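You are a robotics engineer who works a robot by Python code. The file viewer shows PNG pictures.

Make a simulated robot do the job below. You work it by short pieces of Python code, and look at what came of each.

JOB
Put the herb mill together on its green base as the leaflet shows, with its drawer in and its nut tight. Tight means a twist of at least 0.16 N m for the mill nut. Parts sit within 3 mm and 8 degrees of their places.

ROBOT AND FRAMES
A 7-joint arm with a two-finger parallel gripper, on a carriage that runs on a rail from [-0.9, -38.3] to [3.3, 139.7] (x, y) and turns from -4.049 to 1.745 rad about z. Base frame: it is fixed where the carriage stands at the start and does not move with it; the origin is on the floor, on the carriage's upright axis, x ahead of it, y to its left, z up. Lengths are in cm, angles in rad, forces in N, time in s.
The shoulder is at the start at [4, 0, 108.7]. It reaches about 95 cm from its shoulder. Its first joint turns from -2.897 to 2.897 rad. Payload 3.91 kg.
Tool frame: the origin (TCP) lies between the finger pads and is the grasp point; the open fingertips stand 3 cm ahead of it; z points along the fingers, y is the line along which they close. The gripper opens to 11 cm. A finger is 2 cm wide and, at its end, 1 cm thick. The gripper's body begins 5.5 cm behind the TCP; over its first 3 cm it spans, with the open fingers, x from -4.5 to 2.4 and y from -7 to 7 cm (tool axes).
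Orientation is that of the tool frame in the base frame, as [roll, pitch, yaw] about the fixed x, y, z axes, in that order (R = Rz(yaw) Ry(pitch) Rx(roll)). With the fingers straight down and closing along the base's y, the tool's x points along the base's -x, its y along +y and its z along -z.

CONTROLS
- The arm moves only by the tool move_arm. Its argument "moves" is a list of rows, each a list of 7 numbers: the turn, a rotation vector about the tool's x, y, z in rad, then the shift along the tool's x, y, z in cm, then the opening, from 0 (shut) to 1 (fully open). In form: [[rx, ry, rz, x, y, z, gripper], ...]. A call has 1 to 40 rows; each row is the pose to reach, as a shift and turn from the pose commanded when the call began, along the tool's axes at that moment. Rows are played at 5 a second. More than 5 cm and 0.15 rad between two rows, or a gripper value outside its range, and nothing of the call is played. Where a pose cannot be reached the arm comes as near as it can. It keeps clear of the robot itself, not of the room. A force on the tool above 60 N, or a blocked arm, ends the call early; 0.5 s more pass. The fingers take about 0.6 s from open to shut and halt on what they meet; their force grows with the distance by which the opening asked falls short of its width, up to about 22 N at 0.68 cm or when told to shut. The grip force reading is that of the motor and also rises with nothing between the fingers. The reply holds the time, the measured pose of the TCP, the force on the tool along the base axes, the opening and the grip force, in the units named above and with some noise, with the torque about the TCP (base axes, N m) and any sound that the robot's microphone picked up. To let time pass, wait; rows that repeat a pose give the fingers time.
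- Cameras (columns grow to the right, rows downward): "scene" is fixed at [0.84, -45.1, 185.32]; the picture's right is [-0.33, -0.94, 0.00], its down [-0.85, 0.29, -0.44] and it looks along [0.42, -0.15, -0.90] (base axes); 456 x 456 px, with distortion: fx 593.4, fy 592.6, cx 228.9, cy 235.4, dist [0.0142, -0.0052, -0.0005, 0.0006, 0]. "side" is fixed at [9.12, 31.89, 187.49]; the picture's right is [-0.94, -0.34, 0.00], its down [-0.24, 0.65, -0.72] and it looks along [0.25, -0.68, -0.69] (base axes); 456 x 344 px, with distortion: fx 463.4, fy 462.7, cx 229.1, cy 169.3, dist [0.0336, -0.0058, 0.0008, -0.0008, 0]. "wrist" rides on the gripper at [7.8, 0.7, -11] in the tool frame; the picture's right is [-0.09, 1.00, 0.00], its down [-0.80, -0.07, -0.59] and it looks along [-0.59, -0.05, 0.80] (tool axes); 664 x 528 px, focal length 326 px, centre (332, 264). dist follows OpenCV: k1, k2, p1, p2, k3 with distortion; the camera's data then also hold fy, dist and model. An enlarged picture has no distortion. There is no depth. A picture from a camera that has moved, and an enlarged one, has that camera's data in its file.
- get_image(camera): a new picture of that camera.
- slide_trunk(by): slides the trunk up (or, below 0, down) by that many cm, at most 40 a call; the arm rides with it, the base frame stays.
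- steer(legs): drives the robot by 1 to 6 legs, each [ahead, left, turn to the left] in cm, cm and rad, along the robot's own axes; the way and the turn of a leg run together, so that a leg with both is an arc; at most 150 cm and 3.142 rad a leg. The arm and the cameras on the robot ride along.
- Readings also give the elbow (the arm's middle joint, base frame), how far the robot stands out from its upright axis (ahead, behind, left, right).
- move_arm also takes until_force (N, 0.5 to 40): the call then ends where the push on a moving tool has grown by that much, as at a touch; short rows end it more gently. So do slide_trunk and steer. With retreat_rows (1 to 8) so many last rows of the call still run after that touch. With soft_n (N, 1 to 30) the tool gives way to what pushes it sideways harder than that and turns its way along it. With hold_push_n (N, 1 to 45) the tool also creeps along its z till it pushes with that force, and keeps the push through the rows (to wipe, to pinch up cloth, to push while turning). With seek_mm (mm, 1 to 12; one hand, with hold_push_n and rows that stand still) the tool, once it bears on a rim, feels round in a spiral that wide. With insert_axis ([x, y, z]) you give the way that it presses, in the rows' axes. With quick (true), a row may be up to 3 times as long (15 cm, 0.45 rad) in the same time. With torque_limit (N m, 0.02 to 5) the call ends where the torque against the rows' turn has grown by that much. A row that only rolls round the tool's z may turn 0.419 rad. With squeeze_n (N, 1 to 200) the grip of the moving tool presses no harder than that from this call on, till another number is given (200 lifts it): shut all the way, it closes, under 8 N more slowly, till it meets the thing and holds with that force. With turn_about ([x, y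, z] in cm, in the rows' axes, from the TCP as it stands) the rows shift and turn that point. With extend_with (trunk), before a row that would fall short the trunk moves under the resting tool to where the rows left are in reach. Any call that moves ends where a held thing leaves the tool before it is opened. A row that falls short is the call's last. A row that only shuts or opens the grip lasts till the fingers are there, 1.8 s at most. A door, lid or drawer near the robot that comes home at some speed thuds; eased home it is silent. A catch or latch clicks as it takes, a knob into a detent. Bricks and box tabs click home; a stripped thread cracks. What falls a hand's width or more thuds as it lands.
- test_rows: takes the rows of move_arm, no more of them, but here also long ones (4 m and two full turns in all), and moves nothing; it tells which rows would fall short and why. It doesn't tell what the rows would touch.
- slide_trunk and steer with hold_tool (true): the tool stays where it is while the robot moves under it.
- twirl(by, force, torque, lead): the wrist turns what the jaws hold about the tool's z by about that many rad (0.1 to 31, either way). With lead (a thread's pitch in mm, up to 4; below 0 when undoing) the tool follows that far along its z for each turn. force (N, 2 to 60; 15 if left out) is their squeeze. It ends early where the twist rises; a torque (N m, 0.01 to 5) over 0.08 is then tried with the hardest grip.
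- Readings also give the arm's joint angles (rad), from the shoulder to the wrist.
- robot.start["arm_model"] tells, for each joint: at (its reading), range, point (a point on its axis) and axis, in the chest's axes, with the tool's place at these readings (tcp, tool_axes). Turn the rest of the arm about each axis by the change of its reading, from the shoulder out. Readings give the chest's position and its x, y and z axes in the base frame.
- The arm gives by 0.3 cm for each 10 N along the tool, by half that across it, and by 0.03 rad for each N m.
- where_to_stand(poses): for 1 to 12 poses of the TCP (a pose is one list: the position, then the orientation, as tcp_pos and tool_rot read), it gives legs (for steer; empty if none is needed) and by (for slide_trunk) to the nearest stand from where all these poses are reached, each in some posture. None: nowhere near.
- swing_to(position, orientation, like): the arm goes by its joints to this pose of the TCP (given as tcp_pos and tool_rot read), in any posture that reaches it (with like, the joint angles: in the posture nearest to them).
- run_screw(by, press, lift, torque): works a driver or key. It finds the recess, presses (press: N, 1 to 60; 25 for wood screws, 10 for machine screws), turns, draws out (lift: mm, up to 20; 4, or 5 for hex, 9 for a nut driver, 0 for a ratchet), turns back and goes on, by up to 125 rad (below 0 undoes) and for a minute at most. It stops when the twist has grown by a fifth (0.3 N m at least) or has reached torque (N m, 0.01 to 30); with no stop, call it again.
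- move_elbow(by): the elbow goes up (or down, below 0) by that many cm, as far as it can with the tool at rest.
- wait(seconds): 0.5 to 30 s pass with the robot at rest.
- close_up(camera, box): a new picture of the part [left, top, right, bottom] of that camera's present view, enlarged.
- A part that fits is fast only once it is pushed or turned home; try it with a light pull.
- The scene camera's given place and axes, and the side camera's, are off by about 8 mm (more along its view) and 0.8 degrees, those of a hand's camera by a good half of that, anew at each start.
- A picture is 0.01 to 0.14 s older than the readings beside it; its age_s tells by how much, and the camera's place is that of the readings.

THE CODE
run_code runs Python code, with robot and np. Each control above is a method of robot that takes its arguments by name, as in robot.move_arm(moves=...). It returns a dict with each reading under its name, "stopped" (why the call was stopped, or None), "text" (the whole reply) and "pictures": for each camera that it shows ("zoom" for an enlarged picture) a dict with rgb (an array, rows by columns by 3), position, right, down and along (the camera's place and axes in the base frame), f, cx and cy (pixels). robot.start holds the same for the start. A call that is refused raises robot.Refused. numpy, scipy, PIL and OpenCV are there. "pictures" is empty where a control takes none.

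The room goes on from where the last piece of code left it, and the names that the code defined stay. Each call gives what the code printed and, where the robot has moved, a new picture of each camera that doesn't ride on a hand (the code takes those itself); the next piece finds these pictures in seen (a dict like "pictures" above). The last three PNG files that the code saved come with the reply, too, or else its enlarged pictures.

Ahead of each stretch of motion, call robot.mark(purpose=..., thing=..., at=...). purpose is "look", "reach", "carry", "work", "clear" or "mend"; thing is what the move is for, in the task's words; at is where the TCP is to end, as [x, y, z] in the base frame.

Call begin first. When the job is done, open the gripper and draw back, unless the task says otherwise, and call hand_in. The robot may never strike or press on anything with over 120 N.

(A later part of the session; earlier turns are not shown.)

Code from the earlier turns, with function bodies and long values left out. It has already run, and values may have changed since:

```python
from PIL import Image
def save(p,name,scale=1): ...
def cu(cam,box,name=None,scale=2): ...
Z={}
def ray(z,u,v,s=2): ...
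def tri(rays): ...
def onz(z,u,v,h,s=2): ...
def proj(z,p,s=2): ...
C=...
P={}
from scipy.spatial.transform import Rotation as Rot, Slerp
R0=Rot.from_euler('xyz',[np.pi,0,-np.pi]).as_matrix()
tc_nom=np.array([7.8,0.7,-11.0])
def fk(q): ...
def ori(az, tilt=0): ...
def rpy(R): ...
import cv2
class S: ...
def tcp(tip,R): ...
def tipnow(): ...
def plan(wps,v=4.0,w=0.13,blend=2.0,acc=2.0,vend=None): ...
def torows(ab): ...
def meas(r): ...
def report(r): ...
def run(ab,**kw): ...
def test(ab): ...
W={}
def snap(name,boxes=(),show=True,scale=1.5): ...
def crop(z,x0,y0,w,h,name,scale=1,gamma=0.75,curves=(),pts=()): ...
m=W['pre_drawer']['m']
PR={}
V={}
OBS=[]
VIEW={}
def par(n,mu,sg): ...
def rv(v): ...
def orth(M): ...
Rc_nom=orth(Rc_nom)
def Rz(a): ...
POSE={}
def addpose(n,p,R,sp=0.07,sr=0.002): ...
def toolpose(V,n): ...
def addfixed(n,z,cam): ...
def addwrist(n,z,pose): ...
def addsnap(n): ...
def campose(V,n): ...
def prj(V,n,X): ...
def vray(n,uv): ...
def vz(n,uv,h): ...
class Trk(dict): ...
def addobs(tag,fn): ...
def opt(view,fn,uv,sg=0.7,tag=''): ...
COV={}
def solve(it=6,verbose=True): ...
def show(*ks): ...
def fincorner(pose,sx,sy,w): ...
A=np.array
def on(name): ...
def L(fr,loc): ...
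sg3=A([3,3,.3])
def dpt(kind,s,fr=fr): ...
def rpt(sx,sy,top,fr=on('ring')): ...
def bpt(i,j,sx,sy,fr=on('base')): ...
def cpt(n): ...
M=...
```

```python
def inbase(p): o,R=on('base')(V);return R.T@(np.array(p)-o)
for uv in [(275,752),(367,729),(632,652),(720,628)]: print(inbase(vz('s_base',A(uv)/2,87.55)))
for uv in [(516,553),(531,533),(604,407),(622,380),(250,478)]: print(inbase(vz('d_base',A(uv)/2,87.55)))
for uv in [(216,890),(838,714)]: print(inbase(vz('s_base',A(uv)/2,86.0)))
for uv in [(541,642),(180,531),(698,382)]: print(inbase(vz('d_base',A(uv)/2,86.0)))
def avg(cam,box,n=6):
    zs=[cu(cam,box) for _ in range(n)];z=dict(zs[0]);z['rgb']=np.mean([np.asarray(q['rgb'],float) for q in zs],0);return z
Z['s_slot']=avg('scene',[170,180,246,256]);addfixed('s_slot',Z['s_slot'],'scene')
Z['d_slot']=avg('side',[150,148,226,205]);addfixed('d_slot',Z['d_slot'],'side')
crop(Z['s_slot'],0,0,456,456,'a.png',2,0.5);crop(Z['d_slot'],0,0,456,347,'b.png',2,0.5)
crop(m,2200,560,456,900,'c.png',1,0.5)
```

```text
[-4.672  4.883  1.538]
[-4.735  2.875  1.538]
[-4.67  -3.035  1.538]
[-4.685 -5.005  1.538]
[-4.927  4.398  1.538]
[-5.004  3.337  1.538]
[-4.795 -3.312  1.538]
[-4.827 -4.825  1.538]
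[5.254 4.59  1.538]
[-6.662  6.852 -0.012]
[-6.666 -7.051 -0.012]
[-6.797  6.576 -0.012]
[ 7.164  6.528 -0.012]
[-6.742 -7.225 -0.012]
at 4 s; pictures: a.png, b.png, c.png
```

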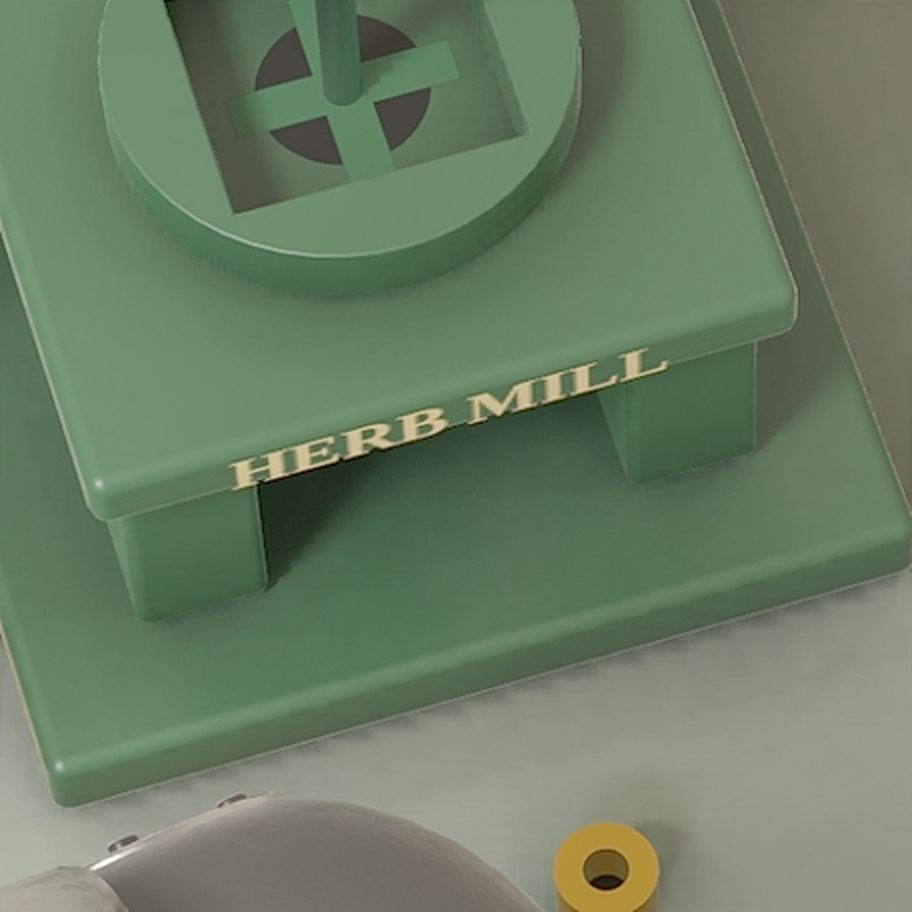

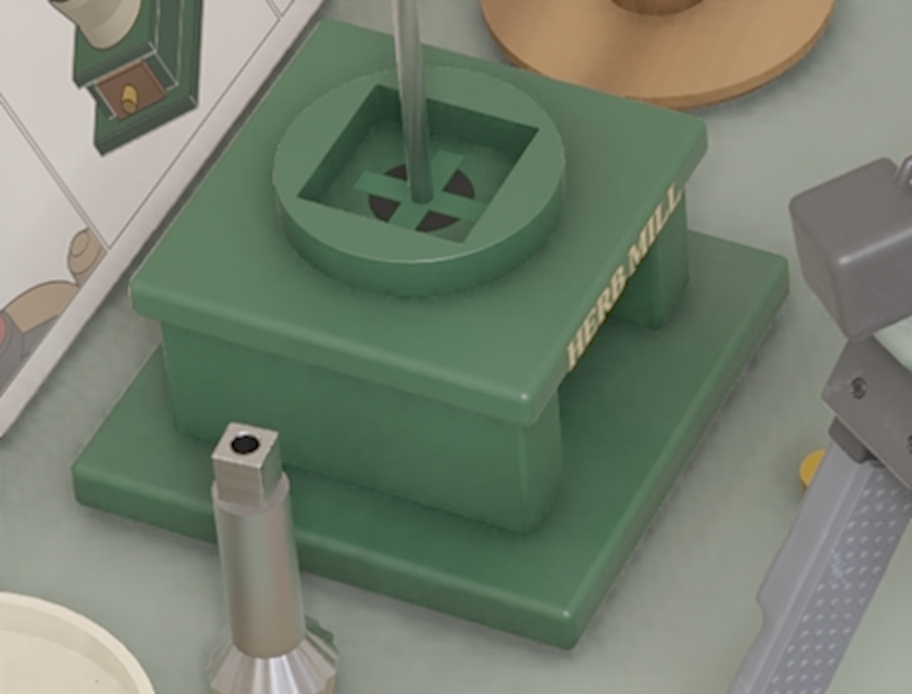

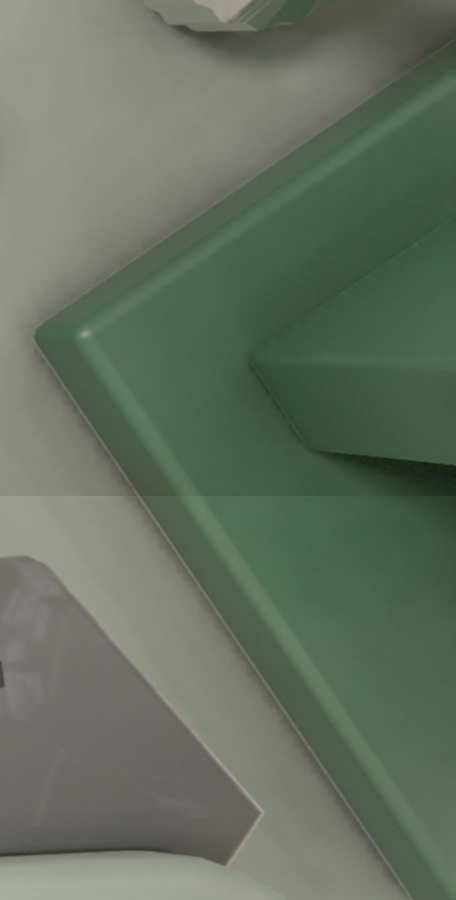

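```python
def mark(purpose,thing,ab): robot.mark(purpose=purpose,thing=thing,at=[round(float(x),1) for x in (ab[-1][0] if isinstance(ab,list) else ab)])
o,Ro=on('drawer')(V);azd=np.degrees(V['drawer'][2])
Rd=ori(azd,30)
off=toolpose(V,'pre_drawer')[0]-S.p;print(off)
S.p=S.p+off*0.8   # my estimate of the commanded pose, brought to the readings
tip=o+Ro@A([-0.89,0,1.4])
ab=plan([(tip,Rd,7.8/11)],v=2.5,blend=2)
mark('reach','drawer',ab);r=run(ab)
s=snap('at_drawer');addsnap('at_drawer')
def drawer_curves(fr):
    Lb,bw,bh,pt,pw,ph=V['drD'];p,R=fr(V)
    cs=[[(0,bw,bh),(Lb,bw,bh),(Lb,-bw,bh),(0,-bw,bh)],[(0,pw,ph),(0,-pw,ph),(-pt,-pw,ph),(-pt,pw,ph),(0,pw,ph)],[(-pt,pw,ph),(-pt,pw,0),(-pt,-pw,0),(-pt,-pw,ph)]]
    return [p+A(c,float)@R.T for c in cs]
crop(s['m'],760,100,1100,1000,'a.png',0.9,curves=[prj(V,'at_drawer',c) for c in drawer_curves(on('drawer'))])
```

```text
[-0.066 -0.173 -0.075]
t 5.8 stop None | tip [ 40.034 -39.338  87.56 ] dp [0.063 0.129 0.15 ] dR [-0.001  0.002  0.003] F [-0.3, 0.5, 0.0] M [0.0, 0.03, 0.02] w 7.98 gf 0.0 q [0.965, 0.819, -0.094, 1.588, 0.618, 1.077, 0.735]
    ["joints allow a turn about the tool's z of: [2.443, -4.887]"]
at_drawer meas-cmd [0.063 0.129 0.15 ] pic-cmd [-0.112  0.004  0.237] [-0.001  0.002  0.003] [0.001 0.003 0.004]
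at 6 s; pictures: scene, side, w_at_drawer.png, a.png
```

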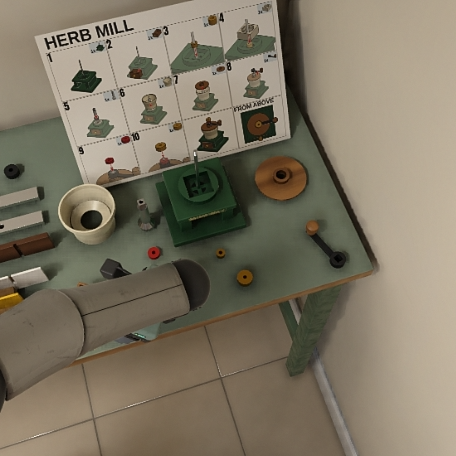

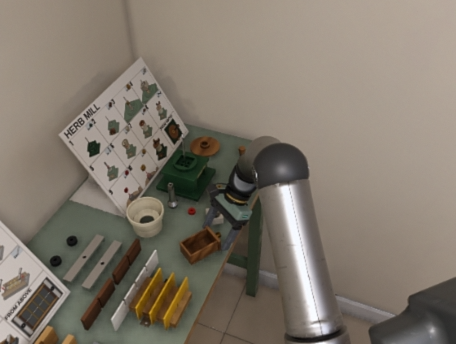

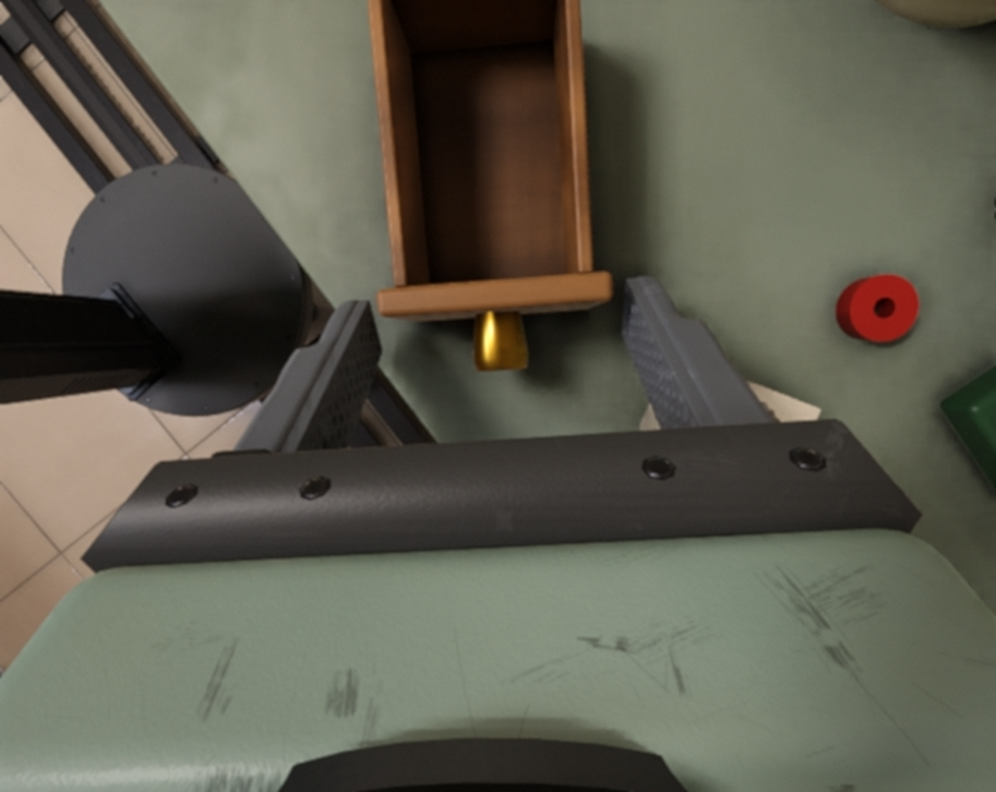

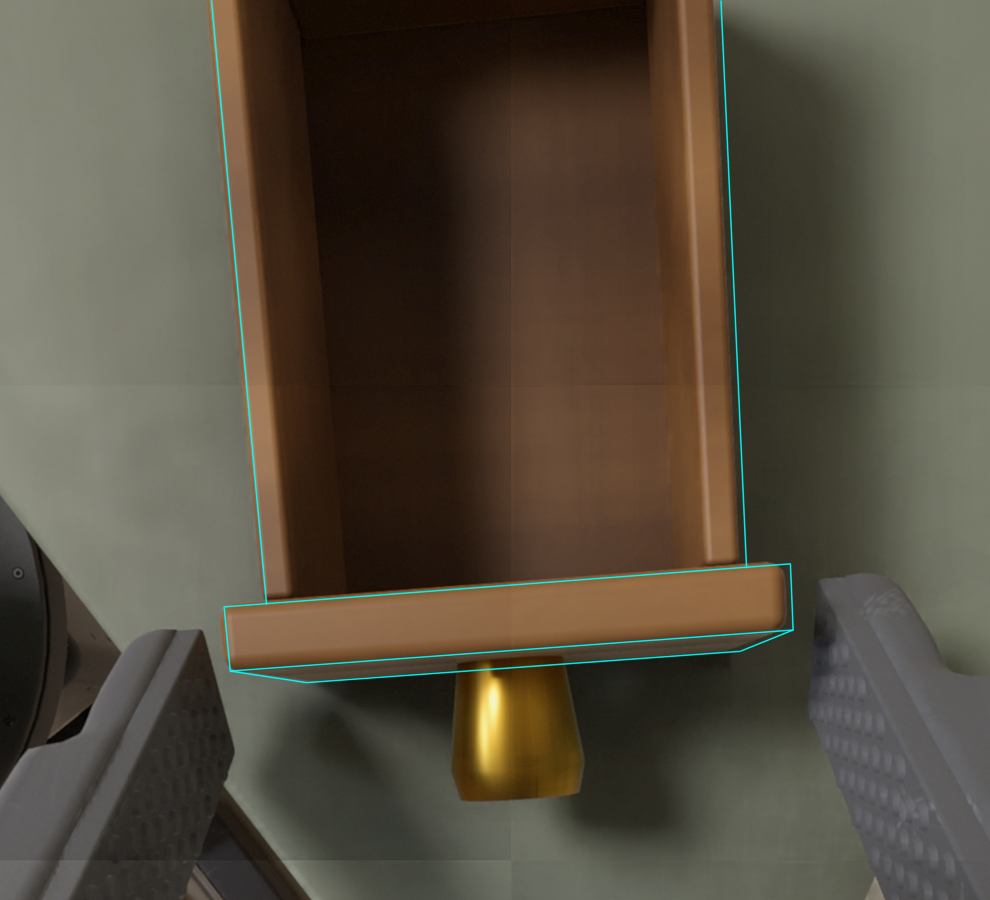

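```python
for k,s_,uv in [('pbt',1,(220,605)),('pbt',-1,(784,561)),('pft',1,(226,668)),('pft',-1,(788,629)),('pfb',1,(302,680)),('pfb',-1,(737,650)),('wt',1,(264,601)),('wt',-1,(739,564))]: opt('at_drawer',dpt(k,s_),A(uv)/0.9+(760,100),3,k)
def grip(g=0.0,**kw): return run([(S.p.copy(),S.R.copy(),g)],**kw)
r=grip()
s=snap('hold_drawer',show=False);addsnap('hold_drawer')
print([(l[2]['robot x, y, heading'],l[2]['chest position'],l[2]['trunk travel left (down, up)']) for l in S.log])
for l in S.log:
    p,R,_=fk(l[2]['joint angles']);print(p+[0,0,108.7]-l[0],Rot.from_matrix(R@l[1].T).as_rotvec())
crop(s['m'],760,100,1100,1000,'a.png',0.9,curves=[prj(V,'at_drawer',c) for c in drawer_curves(on('drawer'))])
crop(W['at_drawer']['m'],1900,680,700,480,'b.png',1.4)
```

```text
t 6.8 stop None | tip [ 40.046 -39.303  87.543] dp [0.073 0.159 0.13 ] dR [0.002 0.002 0.003] F [0.7, 0.1, 0.4] M [-0.01, 0.0, 0.01] w 6.48 gf 21.7 q [0.965, 0.819, -0.094, 1.588, 0.618, 1.077, 0.735]
    ['mean force: [-0.32, 0.16, -0.19]', "joints allow a turn about the tool's z of: [2.443, -4.887]"]
hold_drawer meas-cmd [0.073 0.159 0.13 ] pic-cmd [-0.099  0.043  0.216] [0.002 0.002 0.003] [0.002 0.003 0.004]
[([-0.14, -0.17, 0.006], [0.03, 0.13, 108.65], [-53.2, 5.8]), ([-0.14, -0.17, 0.006], [0.03, 0.14, 108.65], [-53.2, 5.8]), ([-0.14, -0.17, 0.006], [0.03, 0.14, 108.65], [-53.2, 5.8])]
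[-0.01  -0.101 -0.043] [-0.001  0.001 -0.   ]
[0.023 0.11  0.065] [0.002 0.003 0.002]
[0.023 0.11  0.065] [0.002 0.003 0.002]
at 7 s; pictures: scene, side, a.png, b.png
```

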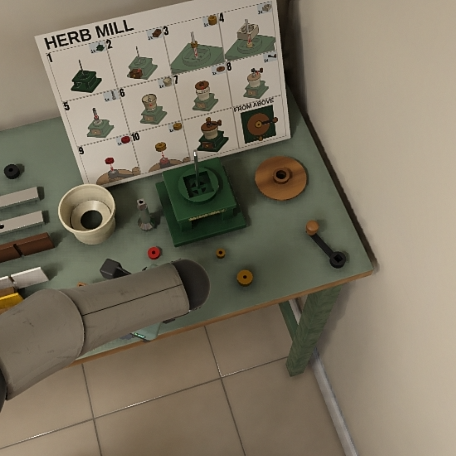

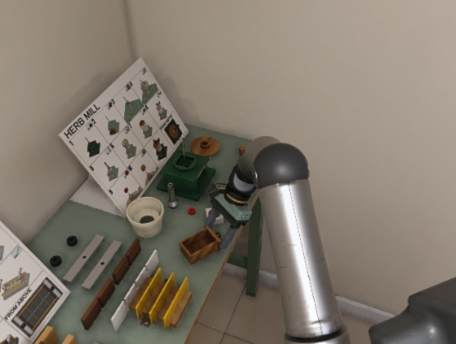

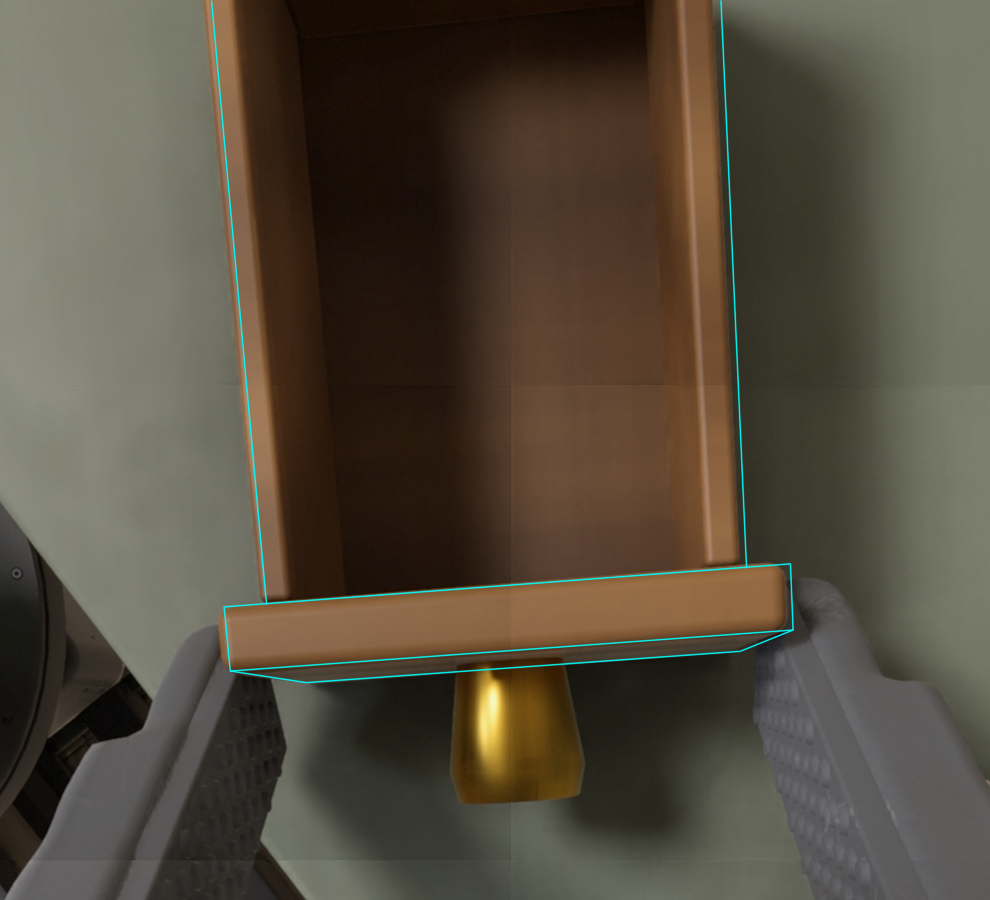

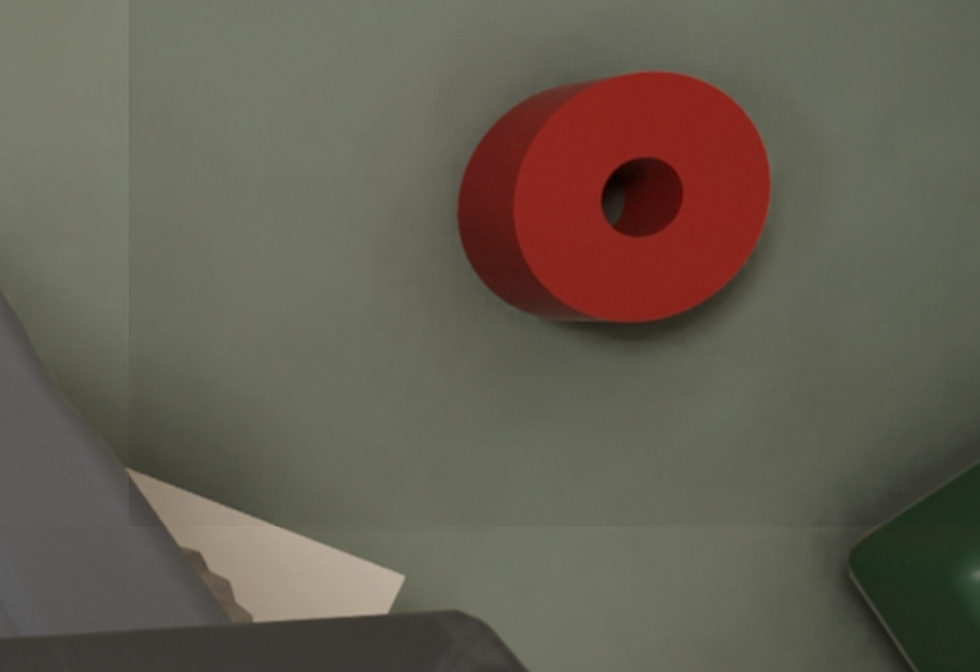

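```python
S.p=S.p+A([0.07,0.11,0.06])
def addsnap(n):
    s=W[n];p,R=meas(s['r']);f=s['full'];R2=orth(np.array([f['right'],f['down'],f['along']]).T)@Rc_nom.T
    Rm=orth(R+R2);p2=np.array(f['position'])-Rm@tc_nom
    print(n,'pic-meas',p2-p,Rot.from_matrix(R2@R.T).as_rotvec())
    addpose(n,p,Rm,0.05,0.0015);addwrist(n,s['m'],n)
for n in('pre_drawer','at_drawer','hold_drawer'):addsnap(n)
opt('at_drawer',M['red'],A((642,197))/1.4+(1900,680),1.2,'red');opt('at_drawer',M['ring0'],A((406,576))/1.4+(1900,680),1.2,'ring0')
solve();show('wrist','tz','drawer','drD','base','baseD')
p,R=toolpose(V,'at_drawer');o,Ro=on('drawer')(V)
hd_p,hd_R=R.T@(o-p),R.T@Ro;print(hd_p)
azb=np.degrees(V['base'][2]);t0=tipnow()
ab=plan([(t0+[0,0,3.0],S.R,0),([40.6,-44.6,90.8],ori(azb,30),0)],v=2.2,w=0.13,blend=2)
test(ab)
mark('carry','drawer',[38.8,-57.7,93.4]);r=run(ab)
```

```text
pre_drawer pic-meas [-0.158  0.053  0.178] [-0.     0.001  0.001]
at_drawer pic-meas [-0.175 -0.125  0.087] [0.002 0.001 0.001]
hold_drawer pic-meas [-0.173 -0.116  0.086] [0.    0.001 0.002]
big: []
wrist [-0.435 -0.065 -0.304  0.003 -0.001 -0.005 -0.   ] +- [0.056 0.05  0.084 0.003 0.003 0.002 0.002]
tz [85.897] +- [0.099]
drawer [ 40.556 -38.672   0.974] +- [0.041 0.044 0.002]
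drD [8.343 2.76  3.978 0.738 3.246 4.048] +- [0.041 0.016 0.051 0.015 0.016 0.047]
base [ 56.815 -58.08   -0.027] +- [0.104 0.098 0.003]
baseD [ 6.779  1.576  5.312  7.089  2.241  8.482  7.429 18.889] +- [0.045 0.103 0.039 0.095 0.013 0.069 0.136 0.139]
[-0.059  0.016  4.895]
11 every row is in reach
Traceback (most recent call last):
  File "code19", line 16, in <module>
    mark('carry','drawer',[38.8,-57.7,93.4]);r=run(ab)
    ~~~~^^^^^^^^^^^^^^^^^^^^^^^^^^^^^^^^^^^^
  File "code17", line 2, in mark
    def mark(purpose,thing,ab): robot.mark(purpose=purpose,thing=thing,at=[round(float(x),1) for x in (ab[-1][0] if isinstance(ab,list) else ab)])
                                                                                                       ~~~~~~^^^
TypeError: 'float' object is not subscriptable
at 7 s; pictures: scene, side
```

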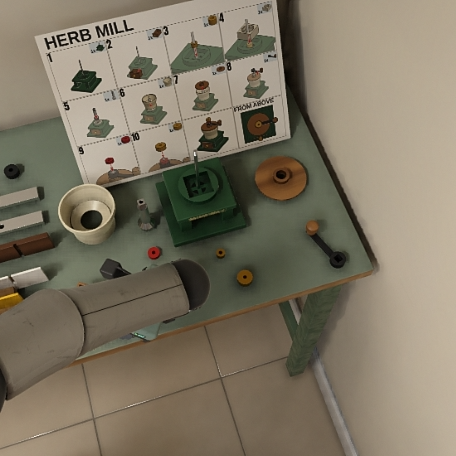

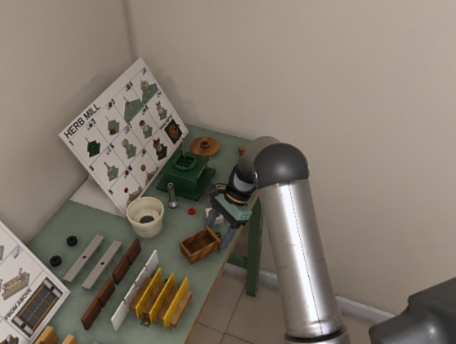

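```python
def mark(purpose,thing,ab): robot.mark(purpose=purpose,thing=thing,at=[round(float(x),1) for x in (ab[-1][0] if isinstance(ab[-1],tuple) else ab)])
ab=plan([(t0+[0,0,3.0],S.R,0),([40.3,-44.6,90.8],ori(azb,30),0)],v=2.2,w=0.13,blend=2)
mark('carry','drawer',[38.5,-57.7,93.4]);r=run(ab)
s=snap('lift_drawer');addsnap('lift_drawer')
crop(s['m'],760,100,1100,1000,'a.png',0.9,curves=[prj(V,'at_drawer',c) for c in drawer_curves(on('drawer'))])
```

```text
t 9.4 stop None | tip [ 40.138 -44.597  90.851] dp [-0.161  0.     0.052] dR [ 0.003  0.001 -0.004] F [0.0, 1.0, -0.6] M [0.0, 0.01, 0.03] w 6.48 gf 21.7 q [0.922, 0.637, -0.187, 1.848, 1.047, 0.651, 1.258]
    ["joints allow a turn about the tool's z of: [1.745, -5.934]"]
lift_drawer pic-meas [-0.047 -0.109  0.116] [ 0.    -0.001  0.002]
at 9 s; pictures: scene, side, w_lift_drawer.png, a.png
```

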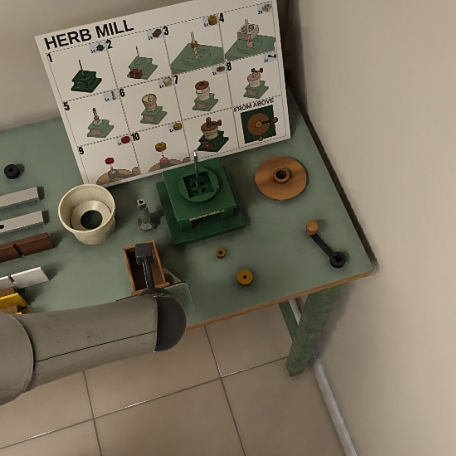

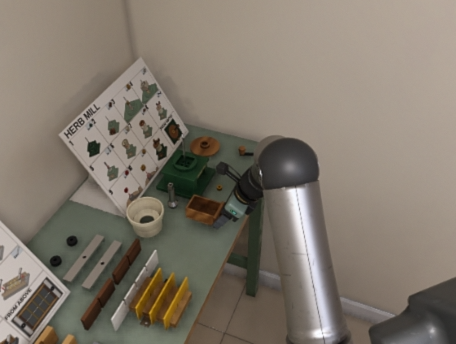

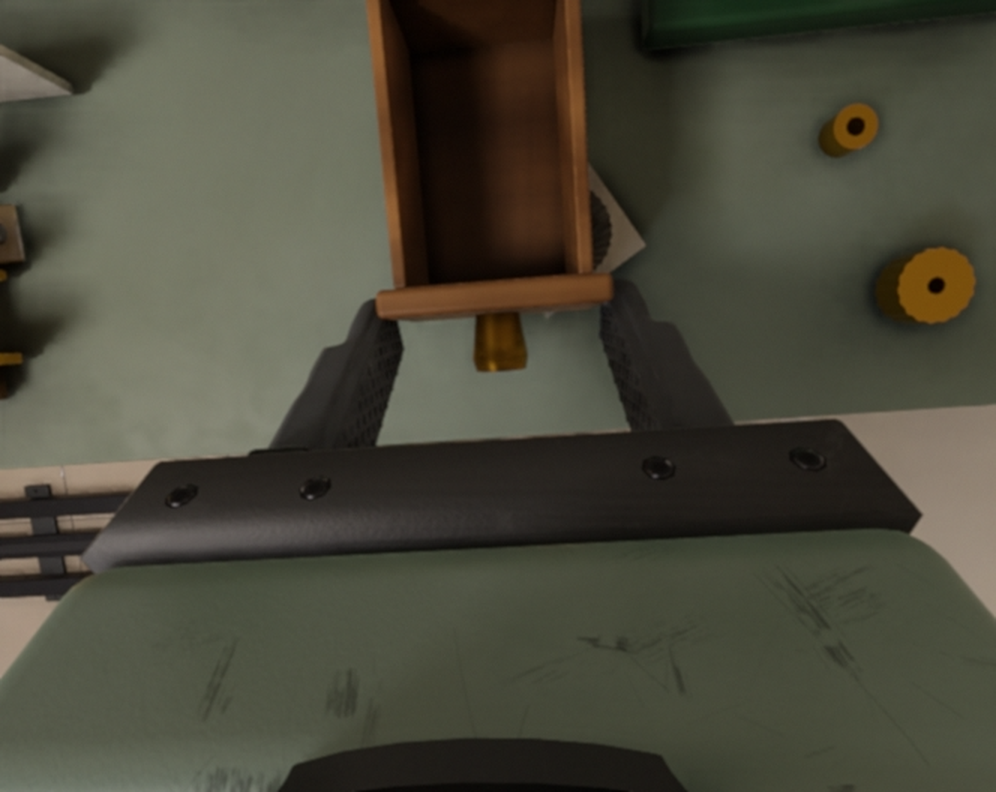

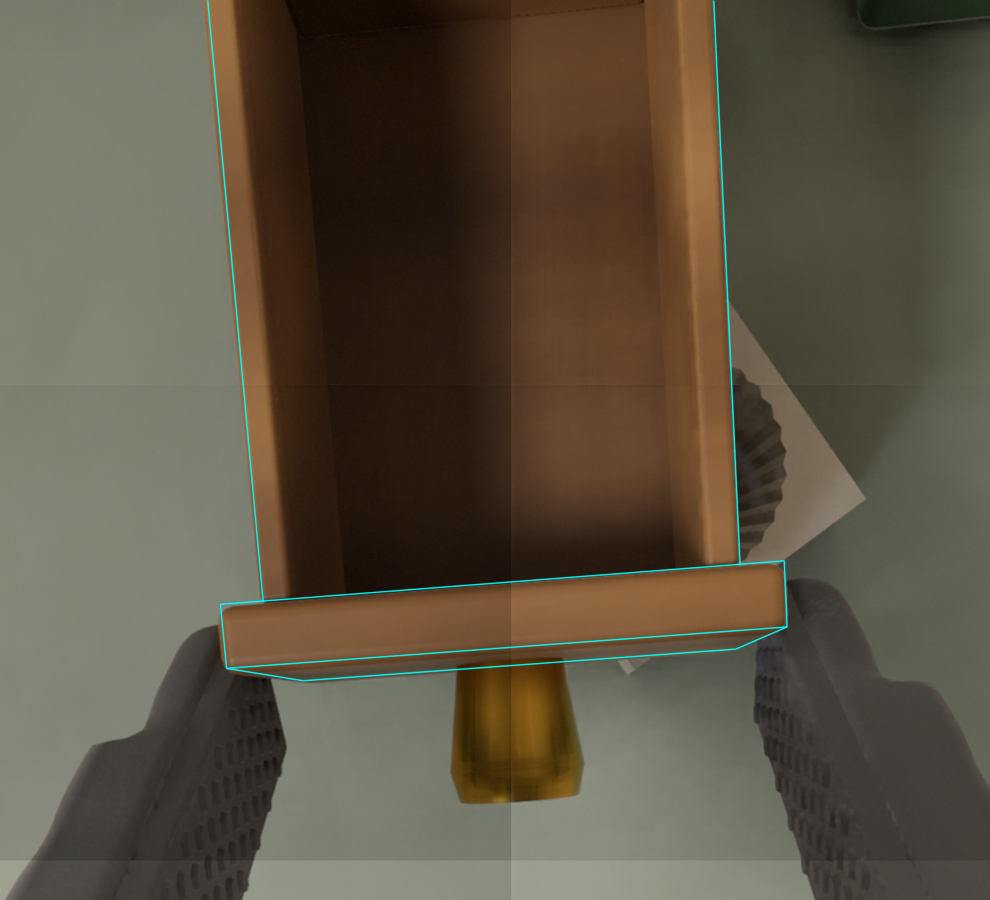

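```python
def steer(dy):
    p0,Ra=meas(S.last)
    r=robot.steer(legs=[[0.0237*dy,dy,0.0]]);p1,Rb=meas(r)
    S.p=S.p+(p1-p0);S.last=r;report(r);print(p1-p0,r['robot x, y, heading'],r['chest position']);return r
r=steer(-13.1)
s=snap('front_drawer');addsnap('front_drawer')
Z['d_front']=avg('side',[160,140,250,208],3);addfixed('d_front',Z['d_front'],'side')
def held(pose,hp,hR):
    def fr(V): p,R=toolpose(V,pose);return p+R@hp,R@hR
    return fr
crop(Z['d_front'],0,0,456,347,'a.png',2,0.6,curves=[prj(V,'d_front',c) for c in drawer_curves(held('front_drawer',hd_p,hd_R))])
```

```text
t 10.9 stop None | tip [ 39.868 -57.855  90.881] dp [-0.161  0.     0.052] dR [-0.     0.001 -0.003] F [-0.5, 0.4, 0.1] M [0.01, 0.02, -0.01] w 6.48 gf 22.4 q [0.922, 0.637, -0.185, 1.848, 1.047, 0.651, 1.258]
[ -0.27 -13.25   0.03] [-0.33, -13.01, -0.002] [-0.37, -13.2, 108.7]
front_drawer pic-meas [-0.166 -0.016  0.125] [ 0.004 -0.001  0.   ]
at 11 s; pictures: scene, side, w_front_drawer.png, a.png
```

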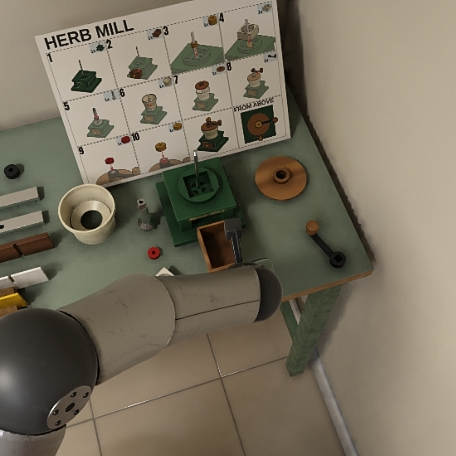

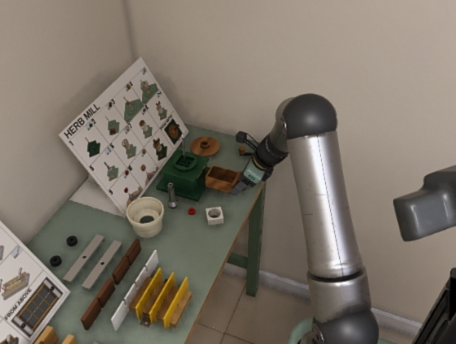

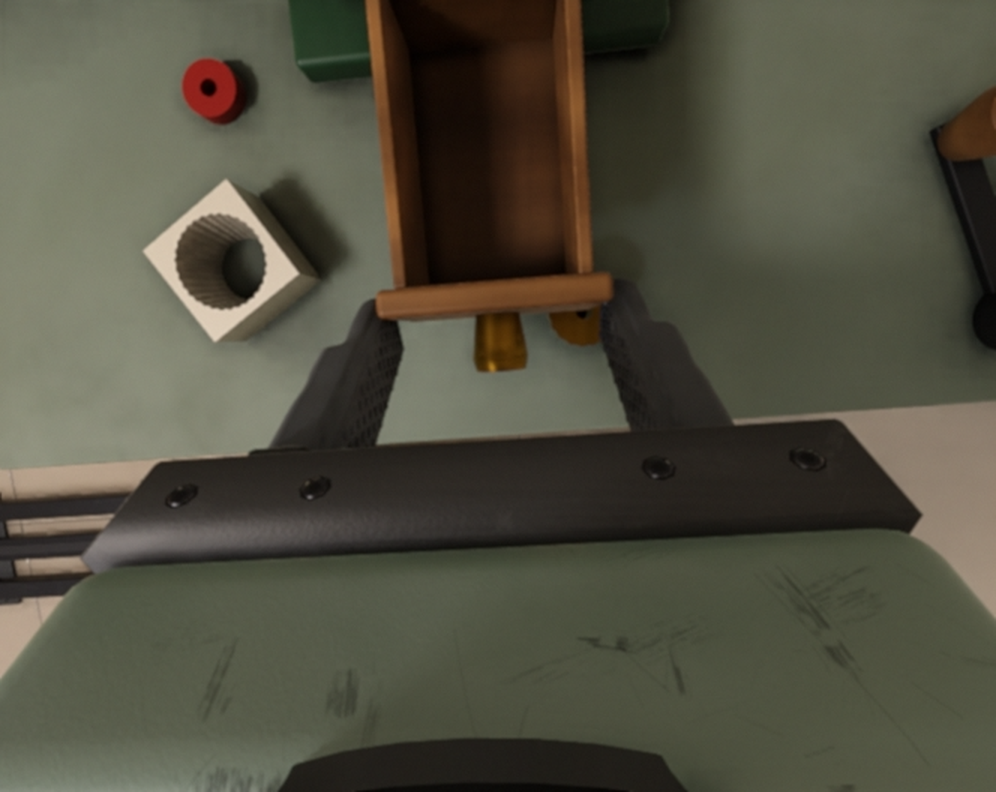

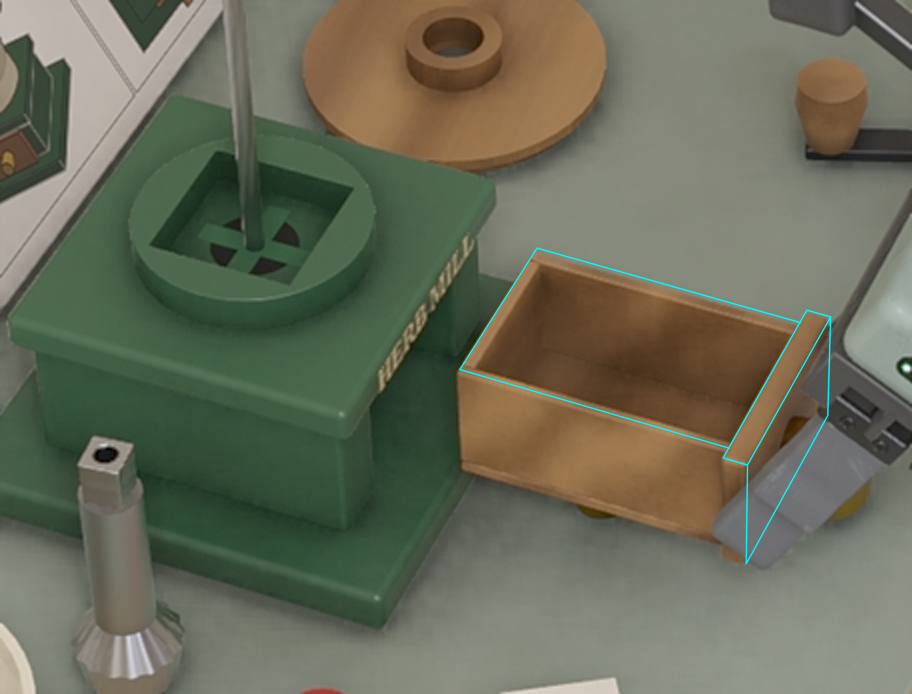

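```python
from scipy.ndimage import map_coordinates, gaussian_filter, gaussian_filter1d
EP={}
def gimg(view):
    v=VIEW[view]
    if 'g' not in v: v['g']=gaussian_filter((np.asarray(v['z']['rgb'],np.float32)/255)**0.6*255,(0.8,0.8,0))
    return v['g']
def oedge(view,fn,tag,search=5,sg=0.5,rad=None,out=None,minc=2.0,keep=None):
    """fn(V)->Nx3 curve. rad(V): rounding radius, silhouette lies that far off the curve toward world direction out."""
    OBS[:]=[o for o in OBS if o['tag']!=view+':'+tag]
    X=fn(V);u=prj(V,view,X);t=np.gradient(u,axis=0,edge_order=2);t/=np.linalg.norm(t,axis=1)[:,None];n=np.c_[t[:,1],-t[:,0]]
    if out is not None: n*=np.sign(np.sum((prj(V,view,X+0.01*np.asarray(out))-u)*n,1))[:,None]
    o,Rc,f=campose(V,view)
    if rad is not None:
        N3=np.cross(np.gradient(X,axis=0),X-o);N3/=np.linalg.norm(N3,axis=1)[:,None]
        N3*=np.sign(np.sum((prj(V,view,X+0.01*N3)-u)*n,1))[:,None]
        g=lambda V:fn(V)+N3*rad(V)
    else: g=fn
    u=prj(V,view,g(V));im=gimg(view);H,Wd=im.shape[:2]
    s=np.arange(-search-1,search+1.01,0.25);prof=0
    for a in(-2,-1,0,1,2):
        q=u[:,None]+s[None,:,None]*n[:,None]+a*t[:,None]
        prof=prof+np.stack([map_coordinates(im[...,c],[q[...,1]-.5,q[...,0]-.5],order=1,mode='nearest') for c in range(3)],-1)/5
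    gr=np.linalg.norm(gaussian_filter1d(prof,2,axis=1,order=1),axis=2)*4
    i=np.argmax(gr[:,4:-4],1)+4;d=s[i];c=gr[np.arange(len(i)),i]
    ok=(c>minc)&(np.abs(d)<search-0.1)&(u[:,0]>search+3)&(u[:,1]>search+3)&(u[:,0]<Wd-search-3)&(u[:,1]<H-search-3)
    if keep is not None: ok&=keep(u)
    if ok.sum()<3: EP[view+':'+tag]=(view,g,np.zeros((0,2)));return None
    pts=(u+d[:,None]*n)[ok];nn=n[ok];k=np.sqrt(max(ok.sum()/4,1))
    addobs(view+':'+tag,lambda V:np.sum((prj(V,view,g(V))[ok]-pts)*nn,1)/(sg*k));OBS[-1]['c']=2.0/k
    EP[view+':'+tag]=(view,g,pts);return np.median(d[ok])
def seg(fr,a,b,n=16,t0=0.08,t1=0.92):
    t=np.linspace(t0,t1,n)[:,None];return L(fr,lambda V:A(a(V),float)*(1-t)+A(b(V),float)*t)
def circ(fr,r,h,a0=0,a1=360,n=40,c=None):
    a=np.radians(np.linspace(a0,a1,n));return L(fr,lambda V:np.c_[r(V)*np.cos(a),r(V)*np.sin(a),np.ones(n)*h(V)]+(0 if c is None else A(c(V))))
def draw(view,x0,y0,w,h,name,scale=1,gamma=0.6,extra=()):
    e=[v for v in EP.values() if v[0]==view]
    crop(VIEW[view]['z'],int(x0),int(y0),w,h,name,scale,gamma,curves=[prj(V,view,v[1](V)) for v in e]+[prj(V,view,c) for c in extra],pts=[p for v in e for p in v[2]])
SQ=[(1,1),(-1,1),(-1,-1),(1,-1)]  # sides: 0 left(+y), 1 front(-x), 2 right(-y), 3 back(+x)
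OUT=[(0,1,0),(-1,0,0),(0,-1,0),(1,0,0)]
def sqside(fr,hw,h,i,**k):
    a,b=SQ[i],SQ[(i+1)%4];return seg(fr,lambda V:(a[0]*hw(V),a[1]*hw(V),h(V)),lambda V:(b[0]*hw(V),b[1]*hw(V),h(V)),**k)
G=lambda n,i=0:(lambda V:V[n][i])
def fit_ring(view,fr=on('ring'),sides=range(4),search=5,**k):
    for i in sides: oedge(view,sqside(fr,G('ringD'),G('ringD',1),i),'ring%d'%i,search,**k)
par('redR',[1.1,0.35],0.1);par('bushR',[0.8,0.35],0.1);par('nutR',[1.4,0.33],0.1);par('bossR',3.55,0.2);par('rodR',0.3,0.05)
par('baseE',[7.0,1.6,5.5,7.15,0.25],A([.2,.2,.2,.2,.05]))
def fit_disc(view,n,fr=None,search=5,outer=True,**k):
    fr=fr or on(n)
    if outer: oedge(view,circ(fr,G(n+'R'),G(n+'H')),n+'o',search,**k)
    oedge(view,circ(fr,G(n+'R',1),G(n+'H')),n+'i',search,**k)
fb=on('base')
def fit_pocket(view,search=4,sides=range(4),**k):
    for i in sides: oedge(view,sqside(fb,G('baseD',4),G('baseD',5),i),'pocket%d'%i,search,**k)
def fit_boss(view,search=4,a0=0,a1=360,**k): oedge(view,circ(fb,G('bossR'),G('baseD',5),a0,a1,n=60),'boss%d'%a0,search,**k)
def fit_rod(view,search=4,t0=0.08,t1=0.95):
    o=campose(V,view)[0];d=np.cross(fb(V)[0]-o,[0,0,1])
    for sgn in(1,-1): oedge(view,seg(fb,lambda V:(0,0,7.5),lambda V:(0,0,18.8),30,t0,t1),'rod%d'%sgn,search,sg=0.7,rad=G('rodR'),out=sgn*d)
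def fit_slab(view,sides,search=4,**k):
    for i in sides: oedge(view,sqside(fb,lambda V:V['baseE'][2]-V['baseE'][4],lambda V:V['baseE'][3]-V['baseE'][4],i),'slab%d'%i,search,sg=1,rad=G('baseE',4),out=OUT[i],**k)
def fit_plate(view,sides,search=4,**k):
    for i,top in sides: oedge(view,sqside(fb,lambda V:V['baseE'][0]-V['baseE'][4],(lambda V:V['baseE'][1]-V['baseE'][4]) if top else G('baseE',4),i,n=50,t0=0.02,t1=0.98),'plate%d'%i,search,sg=1,rad=G('baseE',4),out=OUT[i],**k)
for k,uv in [('ring0',(227,179)),('ring1',(302,274)),('ring2',(215,342)),('ring3',(143,251)),('red',(208,88))]: opt('front_drawer',M[k],A(uv)/1.5*4,4,k)
for k,uv in [('ring1',(646,244)),('bush',(856,126)),('nut',(936,286))]: opt('lift_drawer',M[k],A(uv)/1.5*4,4,k)
solve()
notdrawer=lambda u:(u[:,0]<960)|(u[:,0]>1590)
for se in(8,4):
    for vw in('s_ring','d_drawer','front_drawer'): fit_ring(vw,search=se if vw[1]!='_' else 3);fit_disc(vw,'red',search=se if vw[1]!='_' else 2.5)
    for vw in('pre_drawer','at_drawer'): fit_disc(vw,'red',search=se)
    for vw in('s_nut','d_crank','lift_drawer'): fit_disc(vw,'bush',search=se if vw[1]!='_' else 2.5);fit_disc(vw,'nut',outer=False,search=se if vw[1]!='_' else 2.5)
    for vw in('s_base','d_slot'): fit_pocket(vw,3);fit_boss(vw,3)
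    fit_rod('s_base',2.5);fit_rod('d_base',2.5)
    fit_slab('s_base',[0,2,3],3);fit_slab('d_slot',[2,3],3)
    fit_plate('s_base',[(0,0),(1,0),(2,1)],3);fit_plate('d_slot',[(0,0),(1,0)],3)
    fit_plate('front_drawer',[(0,1),(1,0),(2,1)],se+3,keep=notdrawer);fit_plate('lift_drawer',[(0,0),(1,0)],se+3);fit_plate('pre_drawer',[(0,0),(1,0)],se+3)
    solve()
show('wrist','tz','base','baseD','baseE','bossR','rodR','ring','ringD','bush','bushR','bushH','red','redR','redH','nut','nutR','nutH',*[k for k in V if k.startswith('pose')])
draw('front_drawer',300,0,1600,950,'a.png',0.65);draw('s_base',0,0,456,456,'b.png',2);draw('d_slot',0,0,456,347,'c.png',2)
```

```text
big: []
big: [('s_base:plate1', 1.29), ('d_slot:plate0', 1.16), ('d_slot:plate1', 1.28), ('front_drawer:plate1', 1.14), ('lift_drawer:plate1', 1.49), ('pre_drawer:plate0', 0.82)]
big: [('d_slot:plate0', 1.94)]
wrist [-0.398 -0.091 -0.306  0.001 -0.003 -0.005 -0.   ] +- [0.041 0.027 0.072 0.001 0.002 0.001 0.002]
tz [85.923] +- [0.084]
base [ 56.761 -58.148  -0.031] +- [0.067 0.051 0.002]
baseD [ 6.791  1.583  5.321  7.102  2.263  8.494  7.448 18.916] +- [0.038 0.085 0.035 0.08  0.008 0.037 0.125 0.12 ]
baseE [6.873 1.974 5.517 7.266 0.276] +- [0.025 0.055 0.022 0.06  0.042]
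bossR [3.586] +- [0.014]
rodR [0.29] +- [0.009]
ring [ 43.186 -47.212   0.538] +- [0.036 0.029 0.002]
ringD [2.198 2.13 ] +- [0.006 0.023]
bush [ 46.083 -58.577  -0.015] +- [0.046 0.047 0.296]
bushR [0.802 0.347] +- [0.015 0.007]
bushH [0.963] +- [0.035]
red [ 50.229 -47.071  -0.037] +- [0.049 0.032 0.279]
redR [1.101 0.347] +- [0.024 0.008]
redH [0.769] +- [0.024]
nut [ 39.848 -61.011  -0.004] +- [0.041 0.051 0.3  ]
nutR [1.4   0.324] +- [0.1   0.003]
nutH [1.557] +- [0.038]
pose_start [ 0.  0.  0. -0.  0.  0.] +- [0.07  0.07  0.07  0.002 0.002 0.002]
pose_pre_drawer [-0.047  0.065 -0.     0.002  0.    -0.001] +- [0.029 0.032 0.034 0.001 0.001 0.001]
pose_at_drawer [-0.019 -0.074  0.005 -0.     0.    -0.002] +- [0.029 0.032 0.035 0.001 0.001 0.001]
pose_hold_drawer [0. 0. 0. 0. 0. 0.] +- [0.05  0.05  0.05  0.002 0.002 0.002]
pose_lift_drawer [ 0.059 -0.02  -0.001 -0.001 -0.001  0.002] +- [0.032 0.032 0.039 0.001 0.001 0.001]
pose_front_drawer [-0.001  0.026 -0.001 -0.001  0.002  0.001] +- [0.032 0.041 0.038 0.001 0.001 0.001]
at 11 s; pictures: a.png, b.png, c.png
```

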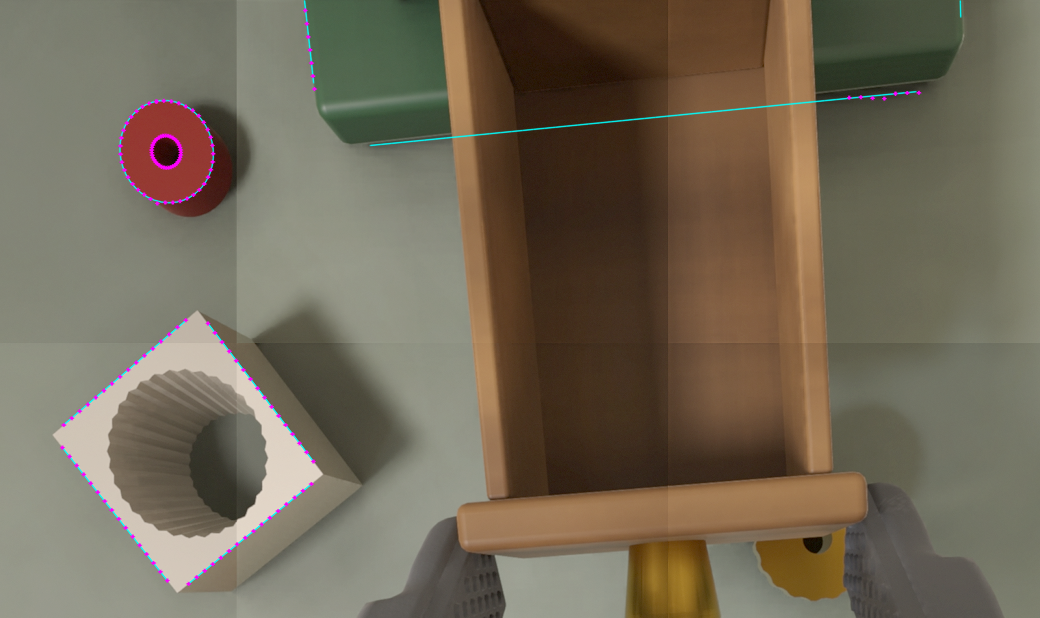

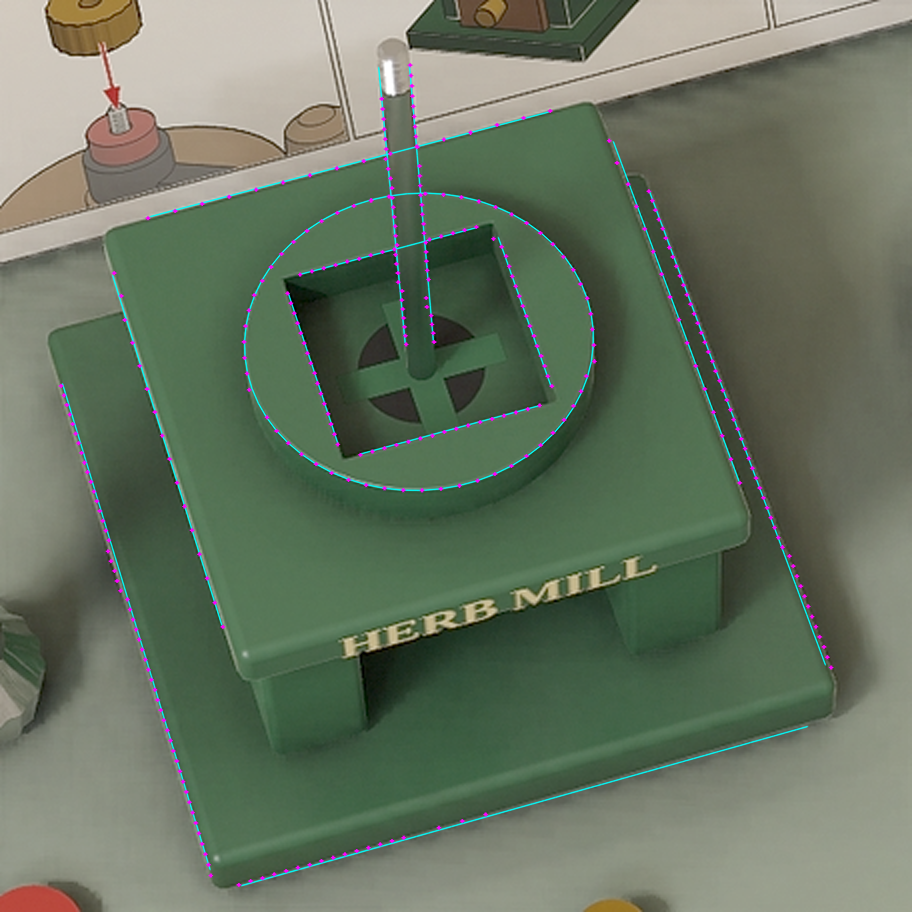

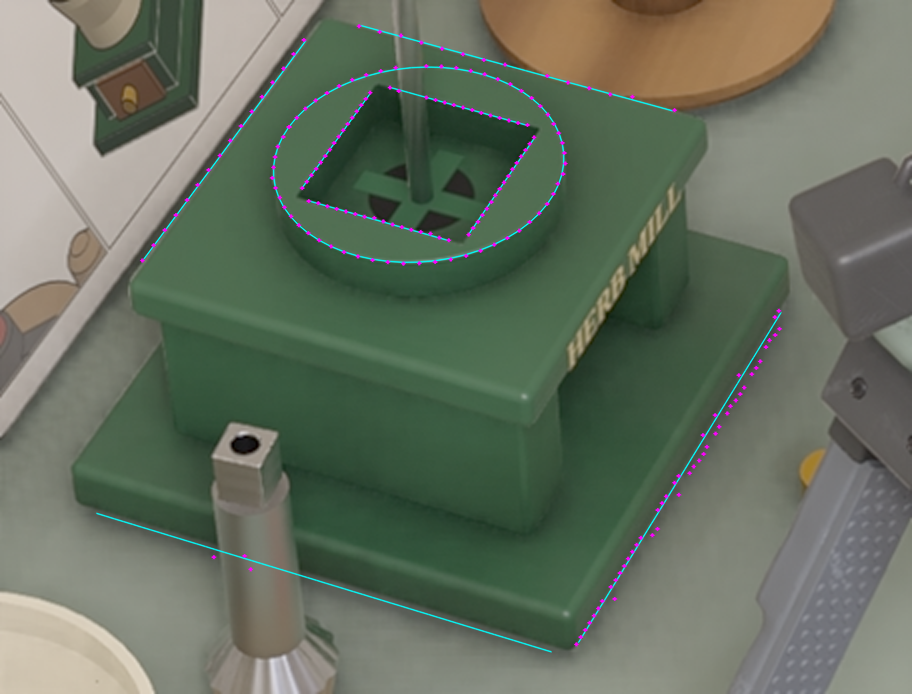

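```python
par('foot',0.35,0.3);par('body',[4.95,2.9,6.1],0.2)
V['baseE'][:2]=[7.0,1.7]
def fit_plate(view,sides,search=4,**k):
    for i,top in sides: oedge(view,sqside(fb,lambda V:V['baseE'][0]-V['baseE'][4],(lambda V:V['baseE'][1]-V['baseE'][4]) if top else (lambda V:V['foot'][0]+V['baseE'][4]),i,n=50,t0=0.02,t1=0.98),'plate%d'%i,search,sg=1 if view[1]=='_' else 1.5,rad=G('baseE',4),out=OUT[i],**k)
OBS[:]=[o for o in OBS if 'plate' not in o['tag'] and ':pl_' not in o['tag'] and ':top_' not in o['tag']]
solve();V['baseE'][:2]=[7.0,1.7]
for se in(8,5,3):
    fit_plate('s_base',[(0,0),(1,0),(2,1)],se/2+1);fit_plate('d_slot',[(0,0),(1,0)],se/2+1)
    fit_plate('d_slot',[(2,1)],se/2+1,keep=lambda u:u[:,0]>350);fit_plate('d_slot',[(3,1)],se/2+1,keep=lambda u:u[:,0]<78);fit_plate('s_base',[(3,1)],se/2+1,keep=lambda u:u[:,0]<58)
    fit_plate('front_drawer',[(0,1),(1,0),(2,1)],se+3,keep=notdrawer);fit_plate('lift_drawer',[(0,0),(1,0)],se+3);fit_plate('pre_drawer',[(0,0),(1,0)],se+3)
    solve()
show('wrist','tz','base','baseD','baseE','foot')
bw,sw,sh=V['body'];hp=V['baseE'][1]
ex=[L(fb,lambda V:c)(V) for c in ([(bw,bw,hp),(-bw,bw,hp),(-bw,sw,hp),(-bw,sw,sh)],[(-bw,-bw,sh),(-bw,-bw,hp),(-bw,-sw,hp),(0,-sw,hp)],[(5.5,5.5,sh),(-5.5,5.5,sh),(-5.5,-5.5,sh)])]
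draw('front_drawer',300,0,1600,950,'a.png',0.65,extra=ex);draw('s_base',0,0,456,456,'b.png',2,extra=ex);draw('d_slot',0,0,456,347,'c.png',2,extra=ex)
```

```text
big: [('d_base:sq_BR', [-2.5, -1.2])]
big: [('d_base:sq_BR', [-2.5, -1.1])]
big: [('d_base:sq_BR', [-2.5, -1.1])]
big: [('d_base:sq_BR', [-2.5, -1.1])]
wrist [-0.372 -0.073 -0.267  0.002 -0.005 -0.005 -0.001] +- [0.041 0.028 0.072 0.001 0.002 0.001 0.002]
tz [85.888] +- [0.084]
base [ 56.785 -58.115  -0.026] +- [0.067 0.05  0.002]
baseD [ 7.     1.5    5.5    7.1    2.263  8.517  7.47  18.947] +- [1.    1.    1.    1.    0.008 0.039 0.125 0.12 ]
baseE [6.923 1.771 5.516 7.26  0.235] +- [0.026 0.054 0.022 0.057 0.047]
foot [0.284] +- [0.055]
at 11 s; pictures: a.png, b.png, c.png
```

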